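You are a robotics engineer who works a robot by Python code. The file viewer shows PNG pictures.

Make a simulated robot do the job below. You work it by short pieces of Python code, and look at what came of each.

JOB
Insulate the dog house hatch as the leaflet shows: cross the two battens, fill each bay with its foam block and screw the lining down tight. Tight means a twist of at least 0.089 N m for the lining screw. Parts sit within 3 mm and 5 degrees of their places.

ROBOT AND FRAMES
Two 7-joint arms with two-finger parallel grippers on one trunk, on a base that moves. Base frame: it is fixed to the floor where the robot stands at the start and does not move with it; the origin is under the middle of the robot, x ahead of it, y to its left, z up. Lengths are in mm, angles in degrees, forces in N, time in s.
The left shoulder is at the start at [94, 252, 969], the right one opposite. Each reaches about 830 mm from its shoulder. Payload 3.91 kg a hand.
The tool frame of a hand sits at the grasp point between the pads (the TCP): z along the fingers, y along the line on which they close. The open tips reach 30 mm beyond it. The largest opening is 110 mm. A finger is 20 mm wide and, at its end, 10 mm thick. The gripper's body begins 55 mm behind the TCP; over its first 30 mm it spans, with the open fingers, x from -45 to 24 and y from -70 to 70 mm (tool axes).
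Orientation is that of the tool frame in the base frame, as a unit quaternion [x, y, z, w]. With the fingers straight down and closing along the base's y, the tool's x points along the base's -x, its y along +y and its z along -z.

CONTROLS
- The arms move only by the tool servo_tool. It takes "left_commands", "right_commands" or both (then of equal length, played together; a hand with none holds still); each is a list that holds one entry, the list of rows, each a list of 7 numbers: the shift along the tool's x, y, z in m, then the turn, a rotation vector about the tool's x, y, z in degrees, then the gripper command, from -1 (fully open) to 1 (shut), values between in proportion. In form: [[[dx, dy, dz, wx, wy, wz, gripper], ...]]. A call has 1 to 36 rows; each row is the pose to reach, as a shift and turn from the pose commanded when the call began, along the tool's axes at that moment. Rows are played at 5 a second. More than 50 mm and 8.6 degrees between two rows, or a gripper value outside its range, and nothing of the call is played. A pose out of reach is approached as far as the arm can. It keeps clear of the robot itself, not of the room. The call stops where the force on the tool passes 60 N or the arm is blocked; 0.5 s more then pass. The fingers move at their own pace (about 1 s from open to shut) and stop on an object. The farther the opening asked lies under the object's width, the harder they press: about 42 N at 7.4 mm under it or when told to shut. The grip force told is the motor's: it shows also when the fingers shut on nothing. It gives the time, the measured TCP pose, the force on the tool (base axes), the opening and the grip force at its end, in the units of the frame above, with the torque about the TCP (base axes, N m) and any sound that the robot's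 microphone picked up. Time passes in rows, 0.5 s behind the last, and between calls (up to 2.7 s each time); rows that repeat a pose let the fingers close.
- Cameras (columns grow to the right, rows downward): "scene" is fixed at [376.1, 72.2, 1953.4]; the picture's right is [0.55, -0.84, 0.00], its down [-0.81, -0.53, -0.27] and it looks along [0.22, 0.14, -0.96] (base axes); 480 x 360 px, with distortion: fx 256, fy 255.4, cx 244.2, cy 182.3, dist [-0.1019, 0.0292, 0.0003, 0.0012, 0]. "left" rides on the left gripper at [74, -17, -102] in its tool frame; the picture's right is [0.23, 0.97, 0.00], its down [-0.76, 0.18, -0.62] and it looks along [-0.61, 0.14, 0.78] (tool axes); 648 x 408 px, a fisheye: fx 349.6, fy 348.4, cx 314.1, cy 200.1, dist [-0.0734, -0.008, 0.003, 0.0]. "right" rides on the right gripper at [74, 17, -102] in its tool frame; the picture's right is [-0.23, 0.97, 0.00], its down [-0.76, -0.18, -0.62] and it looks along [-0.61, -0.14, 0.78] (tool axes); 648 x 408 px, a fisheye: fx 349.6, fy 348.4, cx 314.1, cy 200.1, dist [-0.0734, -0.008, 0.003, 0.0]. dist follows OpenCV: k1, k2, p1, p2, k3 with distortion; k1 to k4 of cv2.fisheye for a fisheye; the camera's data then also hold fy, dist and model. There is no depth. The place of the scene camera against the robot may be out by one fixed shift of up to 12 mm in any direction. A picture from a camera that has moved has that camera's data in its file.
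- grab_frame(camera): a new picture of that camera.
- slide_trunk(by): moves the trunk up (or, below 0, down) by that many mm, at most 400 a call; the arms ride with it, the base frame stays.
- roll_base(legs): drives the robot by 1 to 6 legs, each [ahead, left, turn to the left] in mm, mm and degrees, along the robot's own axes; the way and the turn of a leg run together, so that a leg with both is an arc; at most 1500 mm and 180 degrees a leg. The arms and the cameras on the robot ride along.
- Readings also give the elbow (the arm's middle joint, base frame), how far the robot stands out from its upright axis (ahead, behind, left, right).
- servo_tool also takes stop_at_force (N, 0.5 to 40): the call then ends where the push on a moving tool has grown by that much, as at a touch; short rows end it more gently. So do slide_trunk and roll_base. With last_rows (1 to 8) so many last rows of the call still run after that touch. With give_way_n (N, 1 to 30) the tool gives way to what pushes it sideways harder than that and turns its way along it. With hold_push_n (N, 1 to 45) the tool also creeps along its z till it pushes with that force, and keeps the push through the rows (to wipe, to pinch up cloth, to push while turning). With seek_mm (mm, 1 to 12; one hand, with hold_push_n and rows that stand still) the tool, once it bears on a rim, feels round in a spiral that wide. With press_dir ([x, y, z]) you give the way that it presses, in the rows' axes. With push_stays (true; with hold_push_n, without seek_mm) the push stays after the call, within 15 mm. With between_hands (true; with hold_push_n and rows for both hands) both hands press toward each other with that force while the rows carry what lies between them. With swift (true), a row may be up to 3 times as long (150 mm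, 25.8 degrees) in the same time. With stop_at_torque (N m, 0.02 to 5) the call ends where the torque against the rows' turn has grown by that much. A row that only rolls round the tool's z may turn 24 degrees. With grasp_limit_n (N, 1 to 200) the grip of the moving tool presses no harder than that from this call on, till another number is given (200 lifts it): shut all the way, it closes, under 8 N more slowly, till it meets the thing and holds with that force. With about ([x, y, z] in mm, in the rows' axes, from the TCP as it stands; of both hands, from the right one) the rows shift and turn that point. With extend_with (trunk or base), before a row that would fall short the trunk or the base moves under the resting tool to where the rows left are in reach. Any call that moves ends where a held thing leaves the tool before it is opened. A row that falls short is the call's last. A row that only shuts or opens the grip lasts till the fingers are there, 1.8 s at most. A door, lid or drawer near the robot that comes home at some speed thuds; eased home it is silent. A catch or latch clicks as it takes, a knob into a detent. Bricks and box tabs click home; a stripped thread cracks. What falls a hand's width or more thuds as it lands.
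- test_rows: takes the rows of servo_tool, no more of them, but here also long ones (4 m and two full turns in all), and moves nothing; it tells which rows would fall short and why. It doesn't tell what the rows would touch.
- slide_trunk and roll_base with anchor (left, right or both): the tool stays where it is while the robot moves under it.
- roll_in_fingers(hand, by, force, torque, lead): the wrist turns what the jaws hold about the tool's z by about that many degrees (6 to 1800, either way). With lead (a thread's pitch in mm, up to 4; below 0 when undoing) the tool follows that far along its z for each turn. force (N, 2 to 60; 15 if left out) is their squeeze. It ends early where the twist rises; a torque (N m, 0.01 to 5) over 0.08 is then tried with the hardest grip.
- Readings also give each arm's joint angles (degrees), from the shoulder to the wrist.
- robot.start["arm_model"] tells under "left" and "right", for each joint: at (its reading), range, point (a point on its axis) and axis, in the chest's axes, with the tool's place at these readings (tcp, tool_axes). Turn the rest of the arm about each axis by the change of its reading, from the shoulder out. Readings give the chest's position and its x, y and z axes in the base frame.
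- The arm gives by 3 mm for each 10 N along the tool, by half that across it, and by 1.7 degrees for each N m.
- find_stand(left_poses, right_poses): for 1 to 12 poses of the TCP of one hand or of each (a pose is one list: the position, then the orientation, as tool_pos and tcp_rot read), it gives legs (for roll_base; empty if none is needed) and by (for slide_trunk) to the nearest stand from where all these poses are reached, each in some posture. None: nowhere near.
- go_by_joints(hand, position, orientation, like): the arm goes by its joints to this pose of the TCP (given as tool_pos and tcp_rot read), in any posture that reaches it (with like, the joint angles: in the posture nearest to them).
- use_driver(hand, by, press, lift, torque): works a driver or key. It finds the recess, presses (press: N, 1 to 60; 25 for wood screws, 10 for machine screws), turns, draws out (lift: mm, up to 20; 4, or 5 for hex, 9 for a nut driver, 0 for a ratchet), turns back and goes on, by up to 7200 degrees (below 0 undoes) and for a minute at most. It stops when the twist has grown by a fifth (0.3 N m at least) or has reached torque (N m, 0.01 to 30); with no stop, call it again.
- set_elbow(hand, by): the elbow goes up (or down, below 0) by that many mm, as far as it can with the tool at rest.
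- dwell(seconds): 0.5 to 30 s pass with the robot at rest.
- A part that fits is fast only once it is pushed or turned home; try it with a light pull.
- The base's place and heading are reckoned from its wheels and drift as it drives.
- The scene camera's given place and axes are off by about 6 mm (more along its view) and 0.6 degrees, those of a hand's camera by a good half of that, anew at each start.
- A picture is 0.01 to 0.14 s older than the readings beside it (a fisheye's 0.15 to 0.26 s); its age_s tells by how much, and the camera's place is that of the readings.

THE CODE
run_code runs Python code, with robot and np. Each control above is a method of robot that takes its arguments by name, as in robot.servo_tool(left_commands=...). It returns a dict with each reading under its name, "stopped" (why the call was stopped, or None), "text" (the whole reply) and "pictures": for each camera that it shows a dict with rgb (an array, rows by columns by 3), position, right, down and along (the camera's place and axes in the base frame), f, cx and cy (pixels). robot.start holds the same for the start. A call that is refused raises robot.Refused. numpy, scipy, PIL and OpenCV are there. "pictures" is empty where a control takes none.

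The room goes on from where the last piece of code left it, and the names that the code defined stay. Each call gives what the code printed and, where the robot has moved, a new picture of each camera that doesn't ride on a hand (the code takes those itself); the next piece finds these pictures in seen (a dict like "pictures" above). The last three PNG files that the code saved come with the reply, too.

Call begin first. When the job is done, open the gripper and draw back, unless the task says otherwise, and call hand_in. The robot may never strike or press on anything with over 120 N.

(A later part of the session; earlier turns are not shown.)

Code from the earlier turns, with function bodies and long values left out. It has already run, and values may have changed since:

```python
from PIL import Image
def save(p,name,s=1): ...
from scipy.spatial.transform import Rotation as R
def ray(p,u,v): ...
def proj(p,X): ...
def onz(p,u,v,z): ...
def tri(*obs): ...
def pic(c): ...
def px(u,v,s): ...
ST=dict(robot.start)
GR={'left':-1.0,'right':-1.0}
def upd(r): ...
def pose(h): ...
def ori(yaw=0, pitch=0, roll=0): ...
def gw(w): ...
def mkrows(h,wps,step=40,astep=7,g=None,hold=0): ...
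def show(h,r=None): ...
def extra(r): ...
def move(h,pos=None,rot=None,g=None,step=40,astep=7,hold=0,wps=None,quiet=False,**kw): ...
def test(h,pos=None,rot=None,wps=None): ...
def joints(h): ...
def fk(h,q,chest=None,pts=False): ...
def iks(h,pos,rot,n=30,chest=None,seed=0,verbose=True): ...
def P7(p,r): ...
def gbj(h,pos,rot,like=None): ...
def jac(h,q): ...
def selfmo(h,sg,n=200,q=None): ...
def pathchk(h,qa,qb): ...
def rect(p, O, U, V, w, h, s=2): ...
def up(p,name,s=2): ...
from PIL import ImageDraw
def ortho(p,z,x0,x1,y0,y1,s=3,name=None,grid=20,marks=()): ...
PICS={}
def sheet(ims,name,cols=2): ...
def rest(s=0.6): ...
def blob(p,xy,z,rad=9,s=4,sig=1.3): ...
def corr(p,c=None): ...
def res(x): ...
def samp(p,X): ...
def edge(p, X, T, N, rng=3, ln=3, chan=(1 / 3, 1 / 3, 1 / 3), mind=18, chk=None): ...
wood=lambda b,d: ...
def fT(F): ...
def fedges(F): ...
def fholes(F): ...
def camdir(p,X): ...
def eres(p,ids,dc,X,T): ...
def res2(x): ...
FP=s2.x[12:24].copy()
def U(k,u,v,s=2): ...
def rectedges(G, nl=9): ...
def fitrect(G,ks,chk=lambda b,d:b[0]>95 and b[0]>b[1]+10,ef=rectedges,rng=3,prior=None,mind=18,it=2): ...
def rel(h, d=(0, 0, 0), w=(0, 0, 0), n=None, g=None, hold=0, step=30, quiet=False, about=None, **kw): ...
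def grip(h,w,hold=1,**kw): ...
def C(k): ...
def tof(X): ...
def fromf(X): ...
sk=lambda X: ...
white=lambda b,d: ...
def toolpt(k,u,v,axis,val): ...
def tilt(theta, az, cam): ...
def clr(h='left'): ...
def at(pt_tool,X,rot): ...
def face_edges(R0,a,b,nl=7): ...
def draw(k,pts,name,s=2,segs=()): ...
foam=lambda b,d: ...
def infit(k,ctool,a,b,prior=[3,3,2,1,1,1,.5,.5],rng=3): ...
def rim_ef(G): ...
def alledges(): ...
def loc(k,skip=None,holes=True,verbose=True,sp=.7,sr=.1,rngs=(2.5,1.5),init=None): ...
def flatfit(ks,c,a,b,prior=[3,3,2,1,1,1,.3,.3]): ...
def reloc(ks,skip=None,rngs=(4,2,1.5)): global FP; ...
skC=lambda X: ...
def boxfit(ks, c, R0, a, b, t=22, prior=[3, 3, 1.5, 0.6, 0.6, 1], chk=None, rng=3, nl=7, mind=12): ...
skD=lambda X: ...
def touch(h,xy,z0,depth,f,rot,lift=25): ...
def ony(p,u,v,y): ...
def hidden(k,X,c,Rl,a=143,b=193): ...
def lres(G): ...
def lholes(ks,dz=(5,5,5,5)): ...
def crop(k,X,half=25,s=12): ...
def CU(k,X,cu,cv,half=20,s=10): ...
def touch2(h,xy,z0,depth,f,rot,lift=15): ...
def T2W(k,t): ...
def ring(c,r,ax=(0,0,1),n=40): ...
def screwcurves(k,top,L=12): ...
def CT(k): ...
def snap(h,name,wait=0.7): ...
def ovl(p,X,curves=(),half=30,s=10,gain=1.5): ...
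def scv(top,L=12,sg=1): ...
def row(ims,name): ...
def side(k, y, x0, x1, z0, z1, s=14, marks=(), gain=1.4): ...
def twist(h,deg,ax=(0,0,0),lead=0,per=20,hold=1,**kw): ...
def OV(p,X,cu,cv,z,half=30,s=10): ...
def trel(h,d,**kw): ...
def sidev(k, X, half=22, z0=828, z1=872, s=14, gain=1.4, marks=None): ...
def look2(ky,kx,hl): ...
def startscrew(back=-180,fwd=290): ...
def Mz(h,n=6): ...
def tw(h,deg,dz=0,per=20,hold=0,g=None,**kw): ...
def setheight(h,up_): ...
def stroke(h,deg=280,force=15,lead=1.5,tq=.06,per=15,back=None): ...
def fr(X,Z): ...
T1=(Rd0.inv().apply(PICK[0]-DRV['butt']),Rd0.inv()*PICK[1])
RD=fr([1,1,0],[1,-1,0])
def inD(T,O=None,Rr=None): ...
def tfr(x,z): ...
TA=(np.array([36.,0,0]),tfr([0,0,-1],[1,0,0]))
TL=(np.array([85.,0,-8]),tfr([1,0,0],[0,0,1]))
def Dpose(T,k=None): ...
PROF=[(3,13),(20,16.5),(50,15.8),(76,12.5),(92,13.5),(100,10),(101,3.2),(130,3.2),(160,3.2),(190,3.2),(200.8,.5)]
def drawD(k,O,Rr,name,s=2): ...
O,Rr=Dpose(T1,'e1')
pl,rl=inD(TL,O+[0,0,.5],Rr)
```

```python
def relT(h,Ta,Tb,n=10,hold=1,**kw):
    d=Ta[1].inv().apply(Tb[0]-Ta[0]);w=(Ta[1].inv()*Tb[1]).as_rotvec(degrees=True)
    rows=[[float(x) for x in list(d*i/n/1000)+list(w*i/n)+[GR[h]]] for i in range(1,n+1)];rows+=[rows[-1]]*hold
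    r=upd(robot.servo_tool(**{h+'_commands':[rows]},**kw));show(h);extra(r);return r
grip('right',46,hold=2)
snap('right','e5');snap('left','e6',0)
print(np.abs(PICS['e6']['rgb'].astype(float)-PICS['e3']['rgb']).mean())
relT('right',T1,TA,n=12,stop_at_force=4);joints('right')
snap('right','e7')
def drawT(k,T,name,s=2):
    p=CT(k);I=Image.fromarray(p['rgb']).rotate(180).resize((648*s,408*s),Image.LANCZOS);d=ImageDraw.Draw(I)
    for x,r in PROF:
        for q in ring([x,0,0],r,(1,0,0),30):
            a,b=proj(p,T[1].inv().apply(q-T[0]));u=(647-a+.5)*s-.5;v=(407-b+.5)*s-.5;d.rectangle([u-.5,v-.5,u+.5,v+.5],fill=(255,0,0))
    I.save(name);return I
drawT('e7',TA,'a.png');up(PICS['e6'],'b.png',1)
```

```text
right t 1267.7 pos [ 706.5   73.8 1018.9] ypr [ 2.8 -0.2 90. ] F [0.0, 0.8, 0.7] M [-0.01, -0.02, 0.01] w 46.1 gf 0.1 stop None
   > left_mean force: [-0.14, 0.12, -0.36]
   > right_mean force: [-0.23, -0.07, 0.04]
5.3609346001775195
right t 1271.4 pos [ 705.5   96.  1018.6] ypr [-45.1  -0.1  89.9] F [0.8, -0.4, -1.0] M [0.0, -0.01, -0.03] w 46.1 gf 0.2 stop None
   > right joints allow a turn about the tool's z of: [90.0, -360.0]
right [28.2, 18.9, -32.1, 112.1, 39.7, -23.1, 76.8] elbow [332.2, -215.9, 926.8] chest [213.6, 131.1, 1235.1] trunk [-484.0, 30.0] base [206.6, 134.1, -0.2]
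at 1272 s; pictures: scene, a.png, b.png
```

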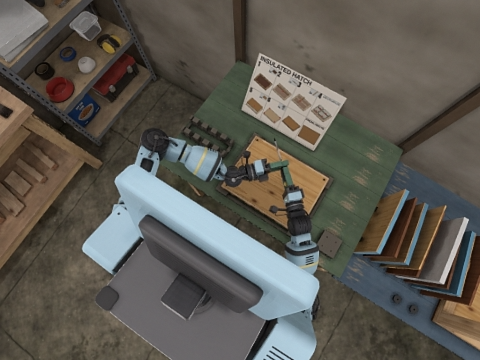

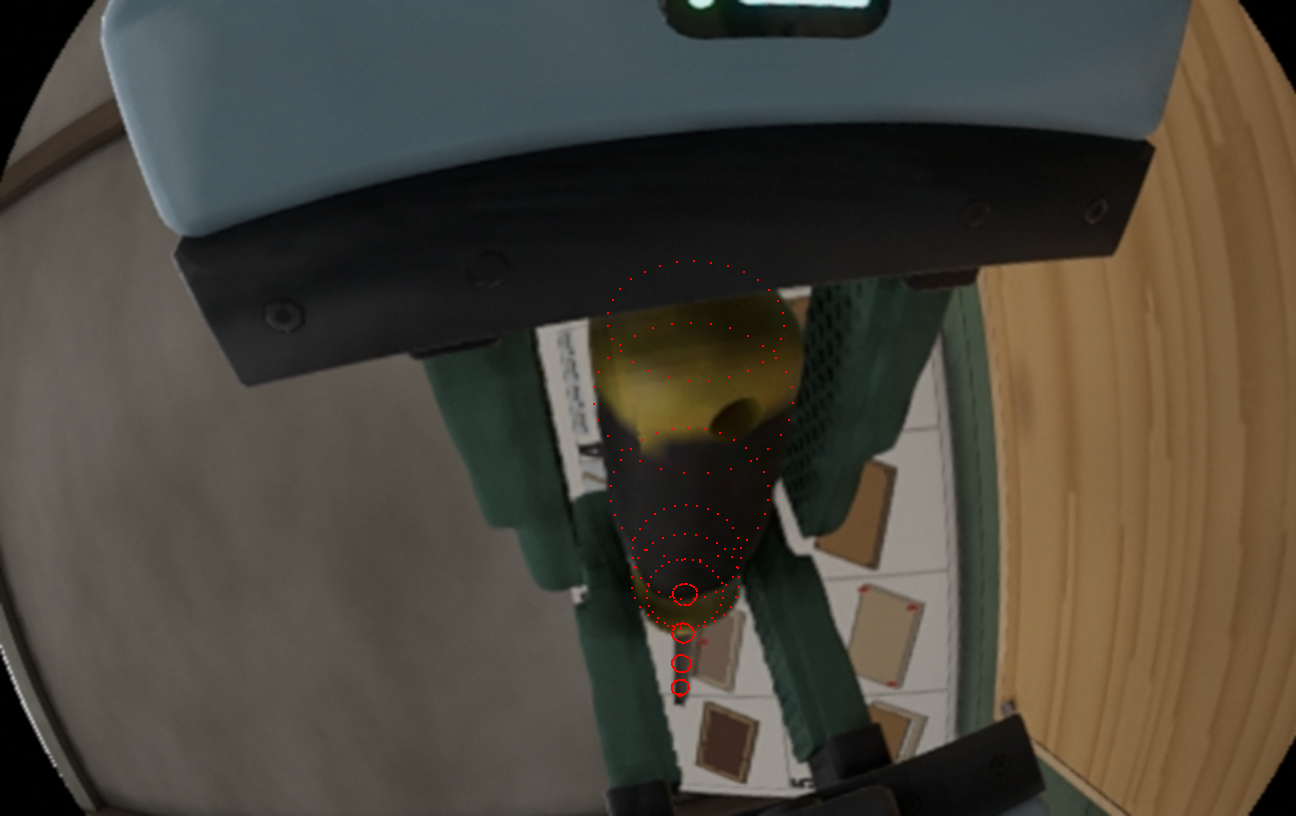

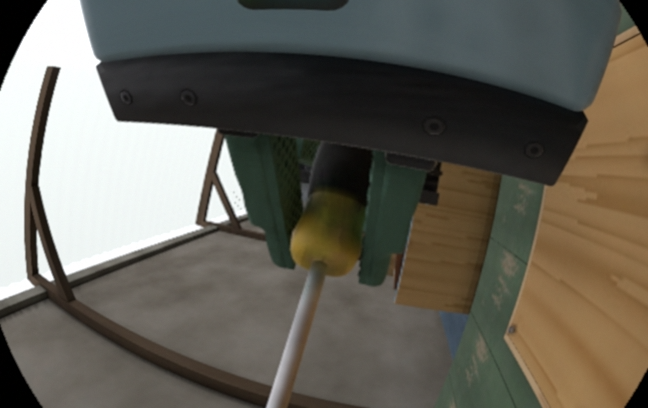

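```python
row([ovl(CT('e7'),[0,0,164.8],[ring([0,0,164.8],.3),ring([0,0,154],3.2)],25,12),ovl(CT('e7'),[16,0,-22.5],[ring([16.2,0,-22.5],3.8,(1,0,0))],25,12,2)],'a.png')
```

```text
at 1272 s; pictures: a.png
```

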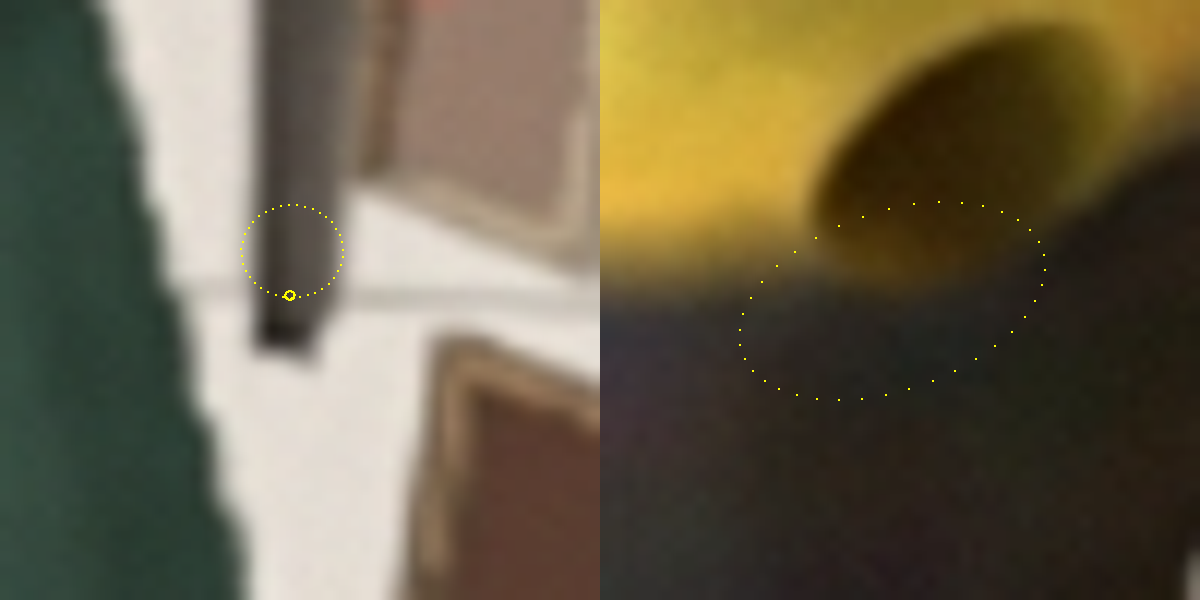

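```python
grip('right',58,hold=1,quiet=True)
print(tw('right',-90,per=10,hold=1,stop_at_force=4));joints('right')
snap('right','e8')
TB=(TA[0],TA[1]*R.from_euler('z',-90,degrees=True))
drawT('e8',TB,'a.png')
row([ovl(CT('e8'),[0,0,164.8],[ring([0,0,164.8],.3),ring([0,0,154],3.2)],25,12)],'b.png')
```

```text
(np.float64(-90.1625140170165), None, [])
right [39.7, 31.0, -49.0, 112.1, 4.4, -16.3, 34.8] elbow [376.5, -272.3, 971.9] chest [213.6, 131.2, 1235.1] trunk [-484.0, 30.0] base [206.6, 134.2, -0.2]
at 1276 s; pictures: scene, a.png, b.png
```

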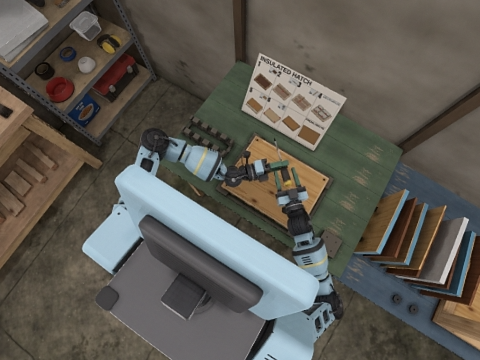

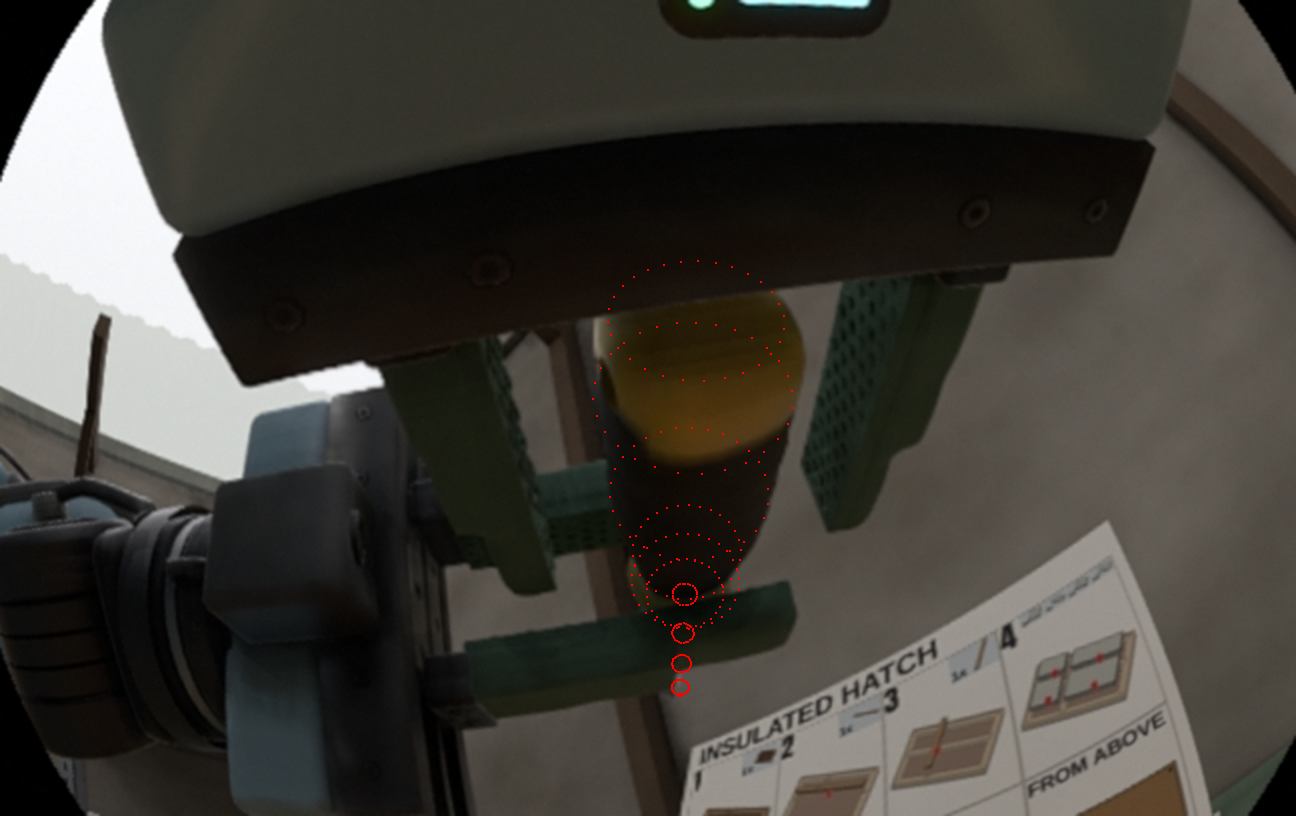

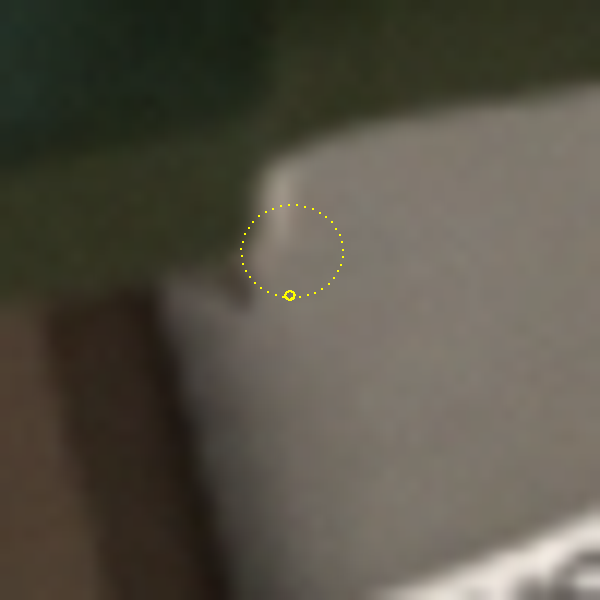

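```python
print(tw('right',90,per=10,hold=1,stop_at_force=4))
TA2=(TA[0]+TA[1].apply([.35,0,0]),TA[1]*R.from_euler('y',1.2,degrees=True))
relT('right',TA,TA2,n=1)
rel('right',g=gw(38),hold=1,quiet=True)
rel('right',g=1,hold=3,grasp_limit_n=200)
snap('right','e9')
HO={'left':pose('left'),'right':pose('right')}
drawT('e9',TA,'a.png')
```

```text
(np.float64(89.94945152608352), None, [])
right t 1278.7 pos [ 705.9   96.  1017.8] ypr [-43.8  -0.2  89.9] F [-0.2, 0.4, -0.2] M [0.0, 0.03, -0.01] w 58.2 gf 0.1 stop None
   > right joints allow a turn about the tool's z of: [100.0, -360.0]
right t 1280.6 pos [ 706.    96.  1017.9] ypr [-43.7  -0.2  90. ] F [-0.4, -0.5, 0.8] M [0.03, 0.01, 0.04] w 32.5 gf 42.1 stop None
   > left_mean force: [-0.05, -0.04, 0.2]
   > right_mean force: [0.05, -0.09, 0.19]
at 1281 s; pictures: scene, a.png
```

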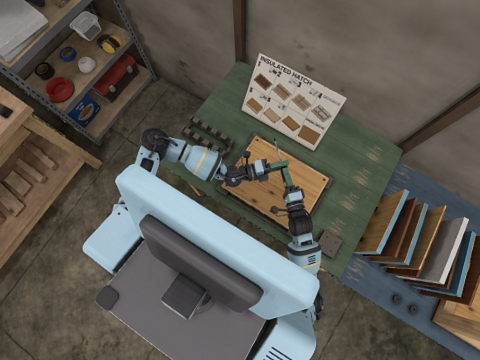

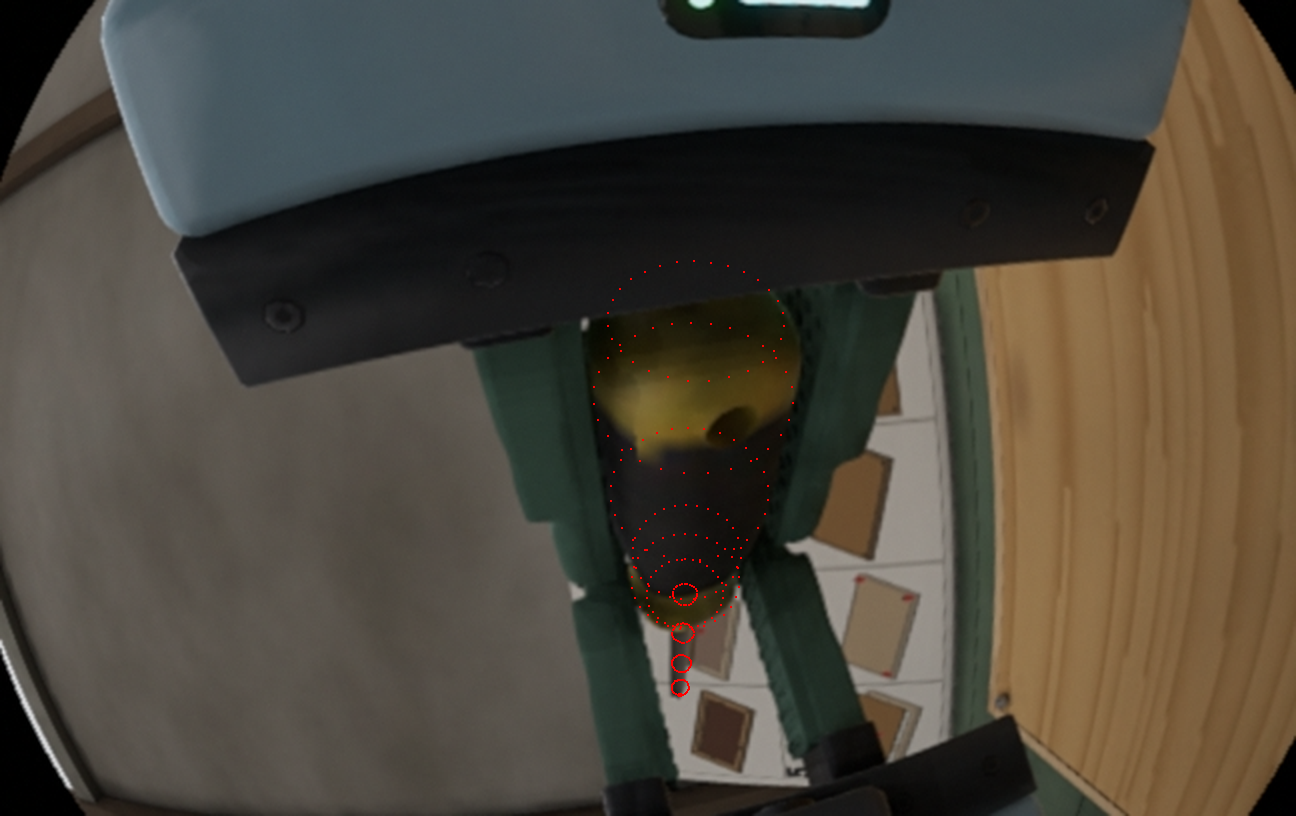

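```python
grip('left',60,hold=1,quiet=True)
trel('left',(0,0,-110),n=4,quiet=True)
move('left',[640,340,980],ori(-60,20),g=-1,quiet=True);joints('left')
move('right',[690,40,1070],RD*TA[1],quiet=True)
move('right',[660,-30,1070],ori(0,0),step=30,astep=6);joints('right')
snap('right','f0');snap('left','f1',0)
move('left',[780,280,960],ori(-30,0),quiet=True);snap('left','f2')
move('left',[640,60,930],ori(-90,20),quiet=True) if False else None
up(PICS['f0'],'a.png')
row([ovl(CT('f0'),[0,0,164.8],[ring([0,0,164.8],.3),ring([0,0,154],3.2)],25,12)],'b.png')
```

```text
left [121.0, 53.3, -123.8, 118.5, 87.7, -47.4, 3.3] elbow [450.1, 631.8, 1277.2] chest [216.3, 129.6, 1235.3] trunk [-484.0, 30.0] base [206.6, 134.2, -0.2]
right t 1292.4 pos [ 660.5  -30.6 1069.8] ypr [-0.  -0.1 -0.1] F [0.4, -0.2, -1.1] M [-0.01, -0.02, 0.01] w 32.5 gf 41.5 stop None
   > right joints allow a turn about the tool's z of: [100.0, -240.0]
right [90.8, 34.7, -67.4, 104.8, 82.7, -107.1, 66.6] elbow [517.7, -289.3, 1174.9] chest [213.7, 131.8, 1236.6] trunk [-484.0, 30.0] base [206.5, 134.2, -0.2]
at 1295 s; pictures: scene, a.png, b.png
```

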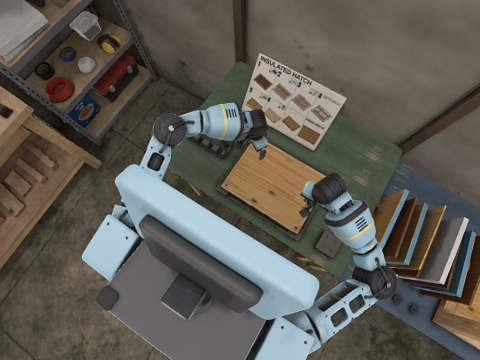

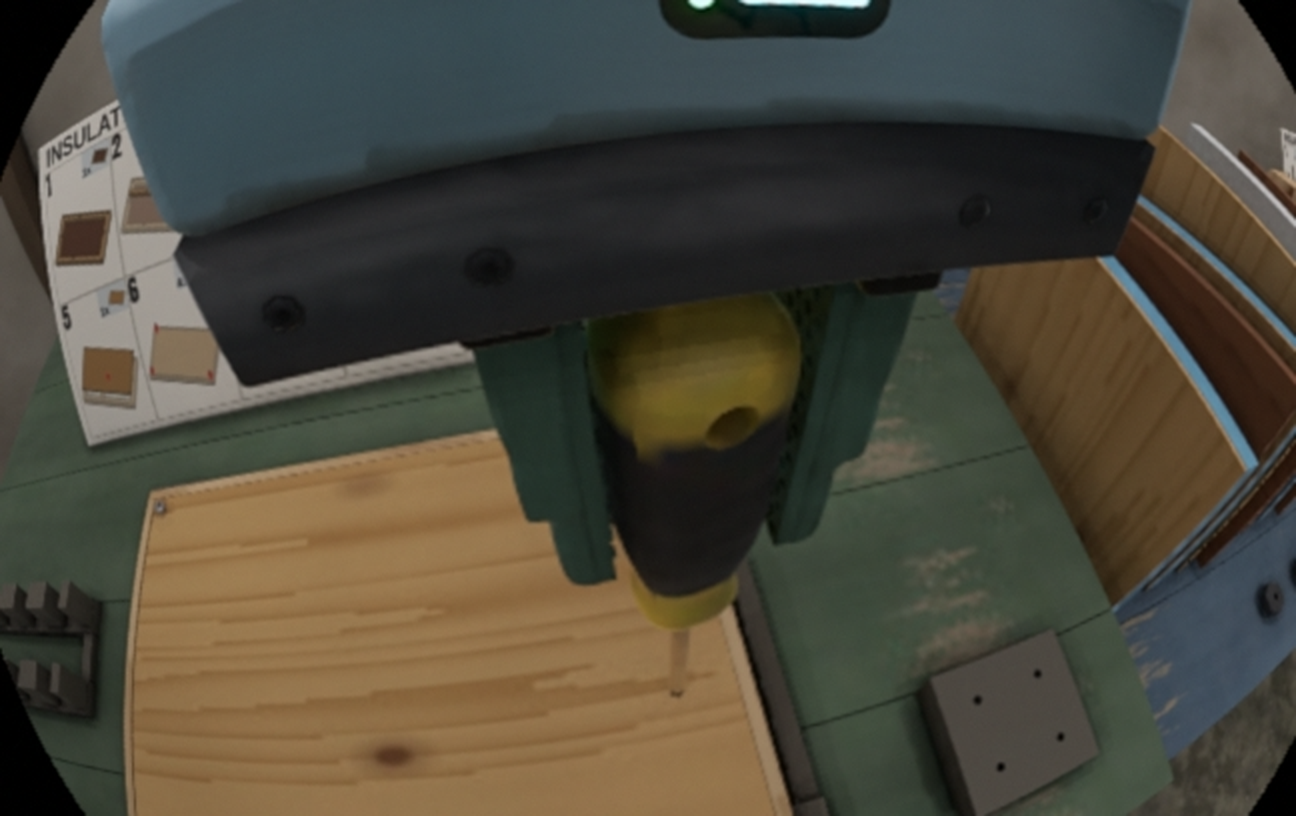

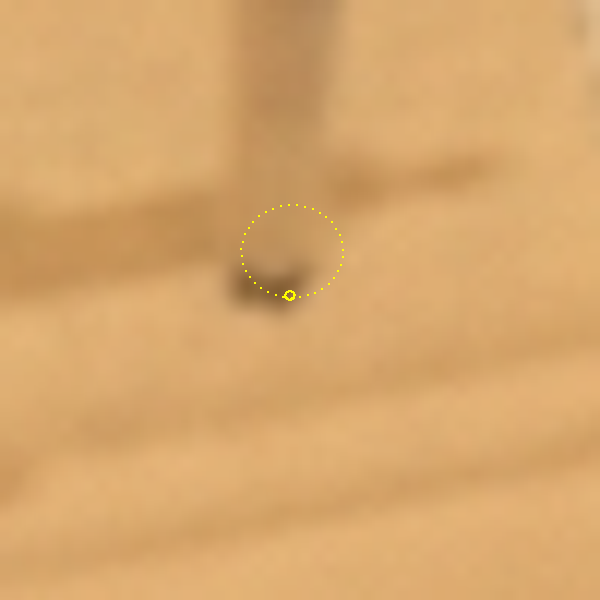

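```python
reloc(['f0','f1','f2'],rngs=(5,3,2,1.5));H=fholes(FP);print(H)
TIP=np.array([0,1.4,164.8])
h1=H[1]+[0,0,5]
def overscrew(h,z,yaw=0):
    r=ori(yaw,0);return np.array([h[0],h[1],z])-r.apply(TIP),r
move('right',*overscrew(h1,880),quiet=True)
move('right',*overscrew(h1,853),step=10,hold=1);joints('right')
test('left',wps=[([640,200,950],ori(-90,35)),([606,50,885],ori(-90,50))])
move('left',wps=[([640,200,950],ori(-90,35)),([606,50,885],ori(-90,50))],step=30,quiet=True);joints('left')
def look3(hl,ky='v3',kx='v4'):
    snap('left',ky);snap('right',kx,0)
    loc(ky,rngs=(4,2.5,1.5));loc(kx,rngs=(4,2.5,1.5))
    row([sidev(ky,hl),ovl(C(kx),hl+[0,0,6],[ring(hl+[0,0,5],4.5)],26,12)],'a.png')
look3(h1);up(PICS['v3'],'b.png')
```

```text
frame [721.32 126.7  830.34  -0.53] shift [-1.1  -0.55  0.06 -0.05] n [19, 27, 16] med 0.07
[[ 0.06 -0.08 -0.42  0.06  0.07 -0.01]
 [ 0.09 -0.06  0.36  0.02  0.05  0.16]
 [ 0.02 -0.01  0.08  0.03  0.01  0.  ]]
[[592.1  308.8  830.34]
 [588.74 -52.97 830.34]
 [853.89 306.37 830.34]
 [850.53 -55.4  830.34]]
right t 1297.2 pos [ 587.4  -55.2 1017.5] ypr [-0.1  0.  -0.1] F [-0.5, 0.6, -1.1] M [0.03, -0.01, 0.0] w 32.5 gf 42.0 stop None
   > right joints allow a turn about the tool's z of: [100.0, -240.0]
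right [89.3, 45.8, -77.1, 122.4, 82.3, -97.4, 74.7] elbow [478.6, -341.0, 1171.3] chest [214.5, 129.7, 1236.2] trunk [-484.0, 30.0] base [206.5, 134.2, -0.2]
every row is in reach
left [89.3, 20.1, -110.6, 96.7, 89.1, -18.2, -21.2] elbow [546.3, 472.1, 1135.5] chest [214.8, 129.7, 1235.8] trunk [-484.0, 30.0] base [206.6, 134.2, -0.2]
v3 fix [-1.1  -0.33  0.07  0.    0.03 -0.02] n 11 0 med 0.1
v4 fix [ 0.25 -0.3  -0.67  0.03  0.07  0.03] n 15 0 med 0.08
v3 right is [-1.   -0.01  0.  ]
at 1302 s; pictures: scene, a.png, b.png
```

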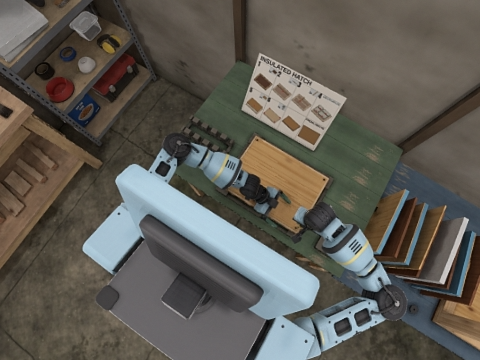

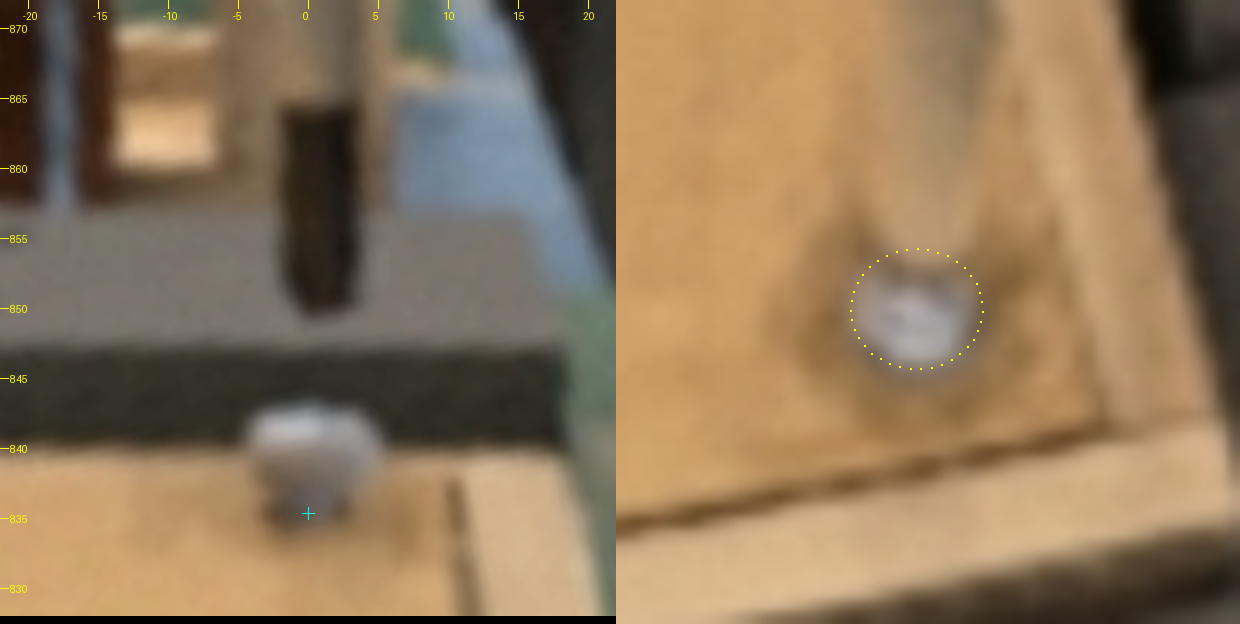

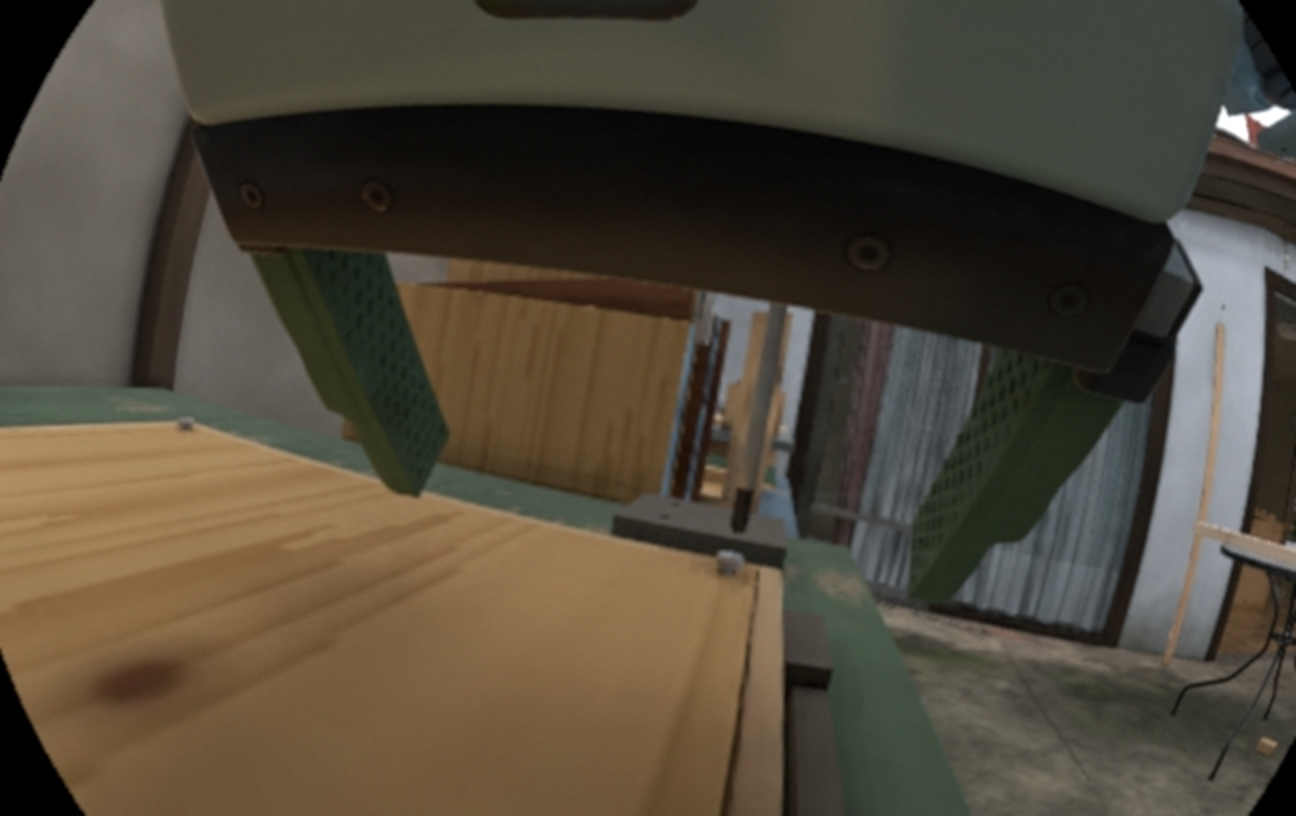

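```python
TIP[2]=168
rel('right',(.4,0,-1),n=1,hold=1,quiet=True)
def drive(by=1080,press=12,torque=.13,**kw):
    t0=ST['t'];r=upd(robot.use_driver(hand='right',by=by,press=press,torque=torque,**kw));show('right');print('took',round(ST['t']-t0,1))
    for l in r['text'].split('\n'):
        if not any(l.startswith(k+':') for k in robot.start.keys()): print('   >',l)
drive()
look3(h1);up(PICS['v4'],'b.png')
```

```text
Traceback (most recent call last):
  File "code177", line 7, in <module>
    drive()
    ~~~~~^^
  File "code177", line 4, in drive
    t0=ST['t'];r=upd(robot.use_driver(hand='right',by=by,press=press,torque=torque,**kw));show('right');print('took',round(ST['t']-t0,1))
                     ~~~~~~~~~~~~~~~~^^^^^^^^^^^^^^^^^^^^^^^^^^^^^^^^^^^^^^^^^^^^^^^^^^^
Refused: null is not a number from 0 to 20
at 1302 s; pictures: scene
```

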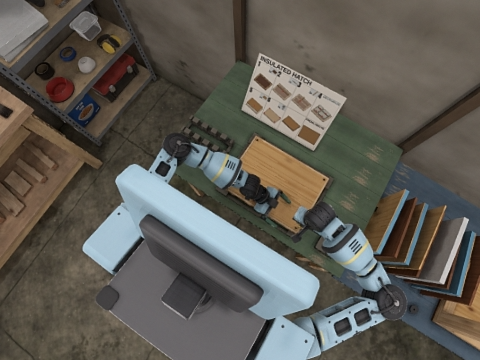

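```python
drive(lift=4)
look3(h1);up(PICS['v4'],'b.png')
```

```text
right t 1351.6 pos [ 588.3  -54.8 1004.9] ypr [41.1  0.  -0.3] F [-0.8, -0.3, -0.5] M [0.08, 0.02, 0.01] w 32.7 gf 42.0 stop the twist has grown
took 49.6
   > turned: 539.0
v3 fix [-0.78  0.19 -0.06  0.02  0.06 -0.02] n 14 0 med 0.1
v4 fix [ 0.64  0.15  0.32 -0.03  0.05  0.01] n 12 0 med 0.13
v3 right is [-1.   -0.01  0.  ]
at 1352 s; pictures: scene, a.png, b.png
```

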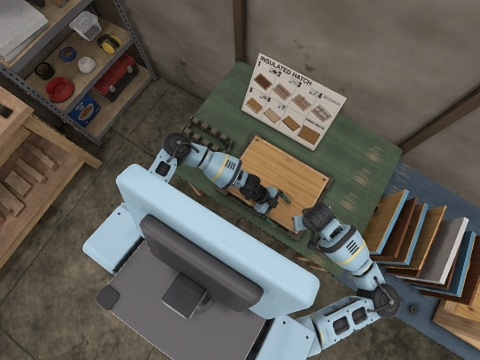

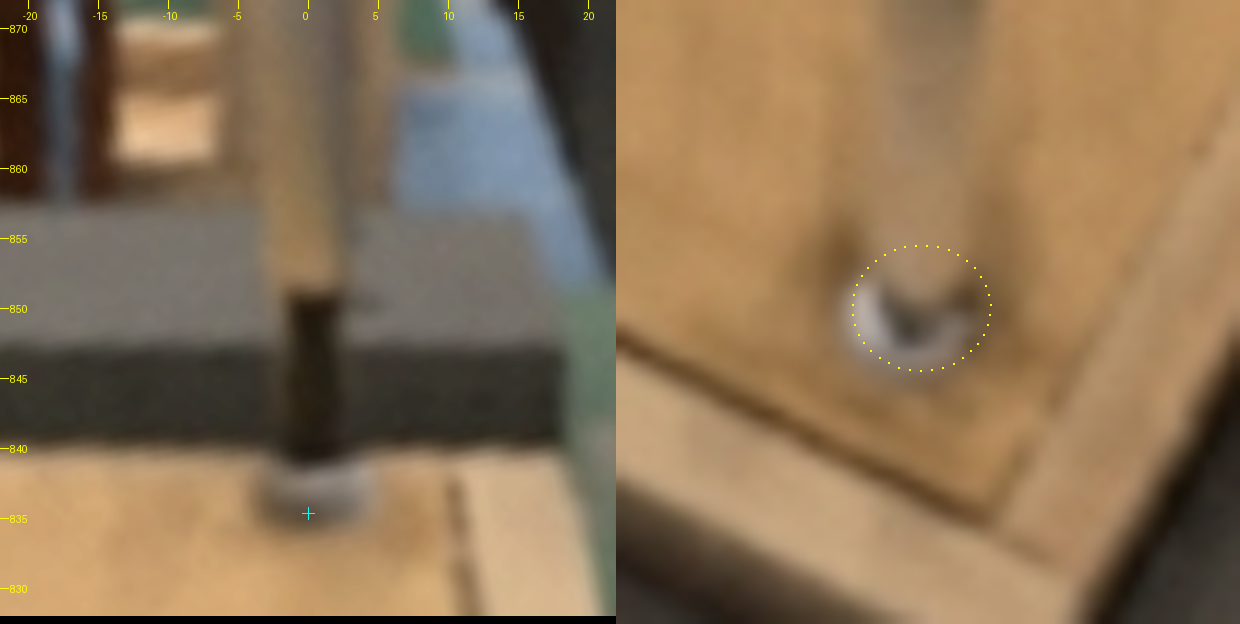

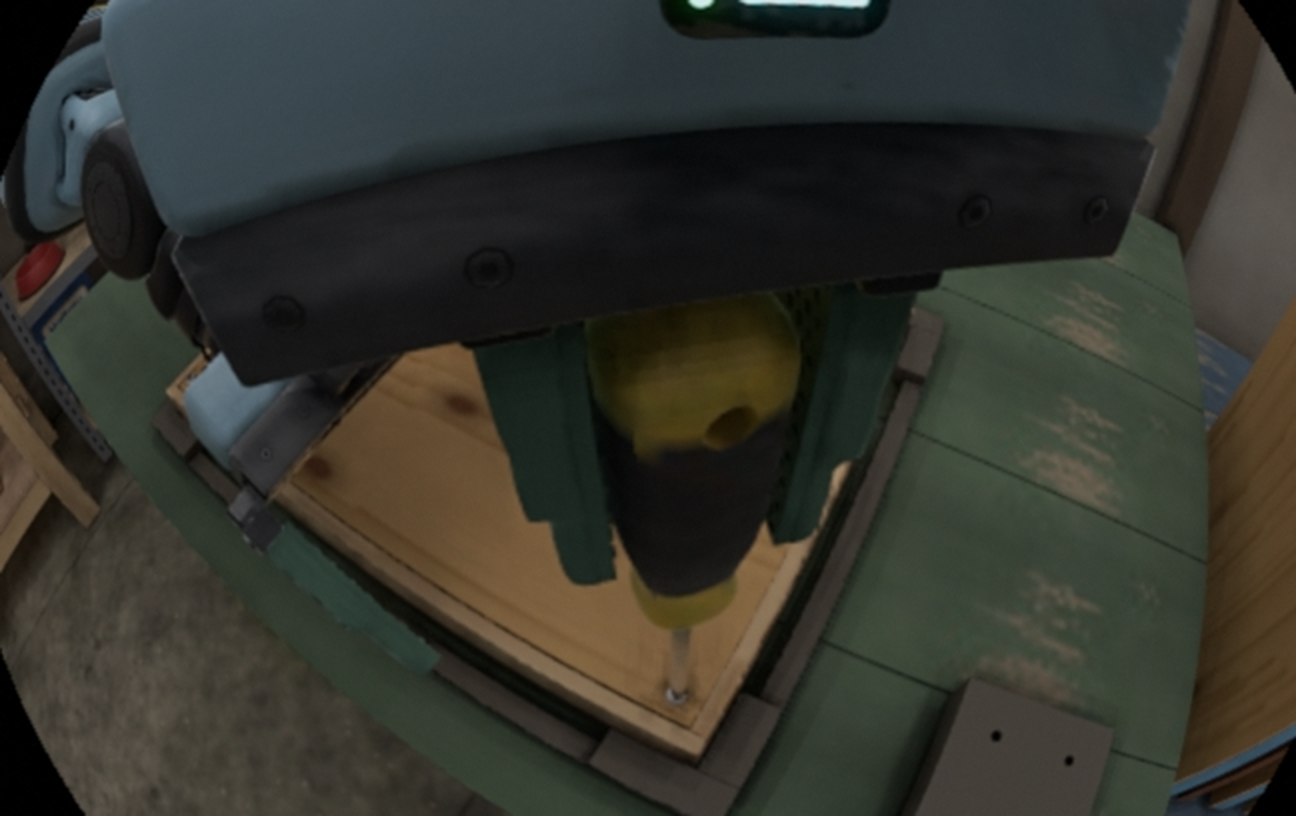

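```python
def press(F=10):
    rel('right',n=1,hold=9,hold_push_n=F,push_stays=True,quiet=True);print('press',ST['right_mean force'],pose('right')[0])
def Mt(n=3):
    v=[];F=[]
    for i in range(n): rest(.5);v.append(ST['right_moment']);F.append(ST['right_mean force'])
    M=np.mean(v,0);F=np.mean(F,0);r=pose('right')[1]
    arm=r.apply(TIP)/1000;Mtip=M-np.cross(arm,F)
    return round(float(Mtip[2]),3),np.round(F,1)
def step(deg,dz=0):
    upd(robot.servo_tool(right_commands=[[[0,0,dz/1000,0,0,float(deg),1]]],about=[float(x) for x in TIP]))
    odd=[l for l in ST['text'].split('\n') if not any(l.startswith(k+':') for k in robot.start.keys()) and 'mean force' not in l and 'joints allow' not in l]
    return ST['right_moment'][2],odd
rel('right',(0,0,-3),n=3,hold=2);print(Mt())
tot=0
for i in range(12):
    m,odd=step(1.0);tot+=1;mm,F=Mt(3);print(tot,m,mm,F,odd)
    if max(m-.03,mm)>.115: break
```

```text
right t 1353.3 pos [ 588.6  -54.9 1004.9] ypr [41.1 -0.1 -0.3] F [0.1, -0.3, 6.7] M [-0.06, 0.12, 0.01] w 32.7 gf 41.6 stop None
   > left_mean force: [-0.03, -0.22, 0.39]
   > right_mean force: [-0.75, 0.6, 7.09]
(0.013, array([-0.5, -0.3,  7. ]))
1 0.03 0.013 [-1.   0.4  6.6] []
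2 0.03 0.006 [-0.7  0.3  6.6] []
3 -0.01 0.03 [-0.6 -0.1  6.8] []
4 0.02 0.004 [-1.   0.2  6.6] []
5 0.02 0.026 [-1.1  0.1  6.7] []
6 0.06 0.07 [-1.   0.1  6.6] []
7 0.15 0.066 [-1.  -0.1  6.5] []
at 1369 s; pictures: scene
```

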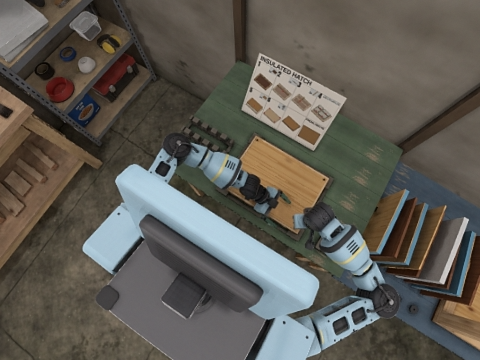

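```python
for i in range(3):
    m,odd=step(1.0);tot+=1;v=[m]
    for j in range(3): rest(.5);v.append(ST['right_moment'][2])
    print(tot,v,ST['right_mean force'],odd,ST['right_width'])
    if np.mean(v[:2])>.15: break
```

```text
8 [0.13, 0.08, 0.08, 0.04] [-0.76, 0.28, 6.32] [] 32.7
9 [0.21, 0.07, -0.01, 0.08] [-0.67, 0.18, 6.88] [] 32.7
10 [0.11, 0.07, 0.08, 0.1] [-0.68, -0.09, 6.83] [] 32.7
at 1375 s; pictures: scene
```

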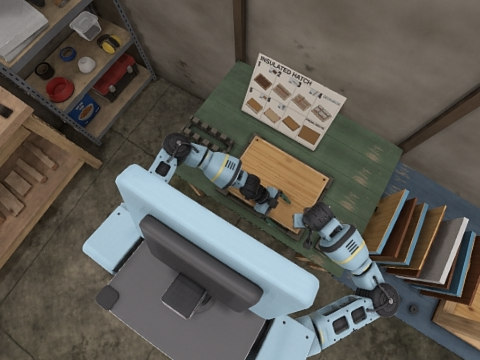

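```python
v=[]
for j in range(12): rest(.5);v.append(ST['right_moment'][2])
print(v,np.mean(v))
for i in range(3):
    upd(robot.servo_tool(right_commands=[[[0,0,0,0,0,.5*k,1] for k in range(1,9)]],about=[float(x) for x in TIP],stop_at_torque=.2));tot+=4
    v=[ST['right_moment'][2]];s=ST['stopped'];yaw=pose('right')[1]
    for j in range(8): rest(.5);v.append(ST['right_moment'][2])
    print(tot,s,v,round(np.mean(v[2:]),3),ST['right_mean force'],ST['right_width']);show('right')
    if s or np.mean(v[2:])>.11: break
snap('right','v7',0);row([ovl(CT(k),[16,0,-22.5],[],40,7,2) for k in ('f0','v4','v7')],'a.png')
```

```text
[0.08, 0.08, 0.03, 0.08, 0.03, 0.06, 0.06, 0.08, 0.07, 0.07, 0.03, 0.02] 0.057500000000000016
14 None [0.16, 0.1, 0.09, 0.09, 0.05, 0.04, 0.06, 0.09, 0.04] 0.066 [-0.67, -0.03, 6.32] 32.7
right t 1388.0 pos [ 589.2  -53.8 1004.2] ypr [27.4 -0.2  0.1] F [-0.6, 0.5, 6.7] M [0.02, 0.16, 0.04] w 32.7 gf 42.0 stop None
18 None [0.18, 0.12, 0.13, 0.11, 0.05, 0.07, 0.12, 0.08, 0.02] 0.083 [-0.76, 0.13, 6.92] 32.7
right t 1394.8 pos [ 589.   -53.1 1005.8] ypr [23.5 -0.  -0.7] F [-0.1, -0.2, 5.9] M [-0.05, 0.08, 0.02] w 32.7 gf 42.5 stop None
22 None [0.24, 0.08, 0.14, 0.11, 0.1, 0.13, 0.11, 0.08, 0.12] 0.113 [-0.31, 0.5, 6.67] 32.7
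right t 1401.3 pos [ 589.4  -53.  1004.7] ypr [19.3 -0.1 -0.1] F [-0.6, 0.5, 6.3] M [0.03, 0.07, 0.12] w 32.7 gf 42.3 stop None
at 1401 s; pictures: scene, a.png
```

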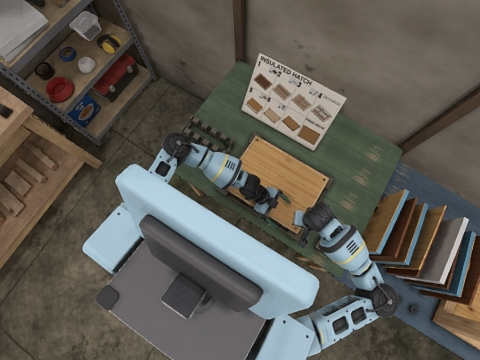

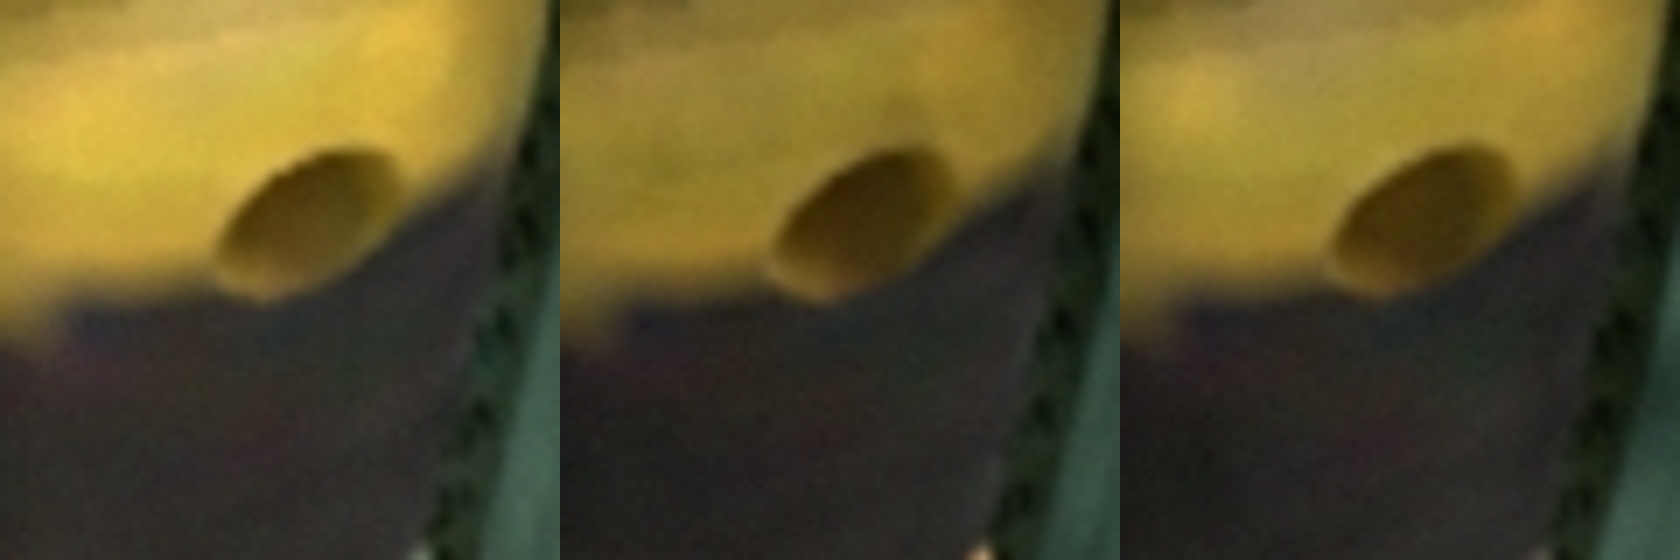

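```python
def hold(n=16):
    v=[];F=[]
    for j in range(n): rest(.5);v.append(ST['right_moment']);F.append(ST['right_mean force'])
    v=np.array(v);F=np.mean(F,0);arm=pose('right')[1].apply(TIP)/1000
    return round(float(v[:,2].mean()-np.cross(arm,F)[2]),3),round(float(v[:,2].std()/np.sqrt(n)),3),np.round(F,1)
print(hold(20))
print(tw('right',-2,per=2,about=[float(x) for x in TIP]));print('unloaded',hold(16))
```

```text
(0.065, 0.009, array([-0.4,  0.3,  6.6]))
(np.float64(-1.638951571453783), None, [])
unloaded (0.025, 0.005, array([0.1, 0.1, 6.7]))
at 1421 s; pictures: scene
```

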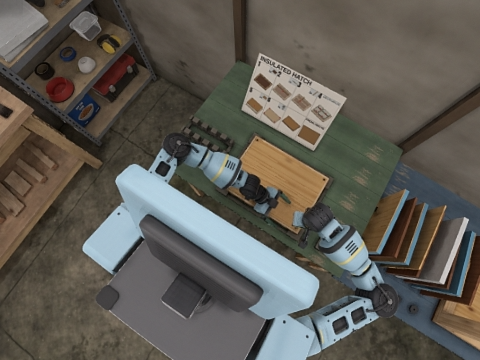

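```python
def slow(deg,tq,n=36):
    r0=pose('right')[1]
    upd(robot.servo_tool(right_commands=[[[0,0,0,0,0,deg*k/n,1] for k in range(1,n+1)]],about=[float(x) for x in TIP],stop_at_torque=tq))
    odd=[l for l in ST['text'].split('\n') if not any(l.startswith(k+':') for k in robot.start.keys()) and 'mean force' not in l and 'joints allow' not in l]
    print('slow',round((r0.inv()*pose('right')[1]).as_rotvec(degrees=True)[2],1),ST['right_moment'],ST['right_wrist_force'],odd)
    return ST['stopped']
slow(3.6,.13)
print(hold(6))
```

```text
slow 0.9 [-0.01, -0.04, 0.09] [-0.2, -0.4, -0.7] ['stopped in row 19 (right hand): the torque grew by the amount asked; the commanded pose is now the measured one']
(0.06, 0.009, array([-0.2, -0.2, -0.5]))
at 1430 s; pictures: scene
```

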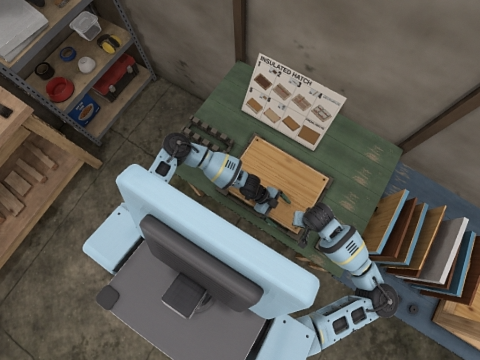

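```python
tw('right',-1.5,per=2,about=[float(x) for x in TIP])
rel('right',(0,0,12),n=4,quiet=True);rel('right',(0,0,25),n=2)
look3(h1)
move('left',wps=[([640,220,950],ori(-90,35)),([640,440,960],ori(-90,35))],step=35,quiet=True);joints('left')
h0=H[0]+[0,0,5];h2=H[2]+[0,0,5];h3=H[3]+[0,0,5]
for hh in (h0,h3): test('right',wps=[overscrew(hh,875,30),overscrew(hh,836,30)])
```

```text
right t 1432.0 pos [ 588.3  -52.8 1041.2] ypr [21.5  0.2 -0.3] F [-0.3, -0.7, 0.2] M [-0.03, -0.01, 0.02] w 32.7 gf 42.3 stop None
v3 fix [-0.49  0.5  -0.42  0.01  0.01  0.05] n 14 0 med 0.1
v4 fix [-0.12 -0.54 -0.29  0.13 -0.03  0.04] n 13 0 med 0.09
v3 right is [-1.   -0.01  0.  ]
left [99.4, 69.5, -103.7, 101.5, 119.3, -56.8, -72.1] elbow [378.6, 684.8, 1212.7] chest [214.6, 130.6, 1235.8] trunk [-484.0, 31.0] base [206.5, 134.2, -0.2]
every row is in reach
every row is in reach
at 1436 s; pictures: scene, a.png
```

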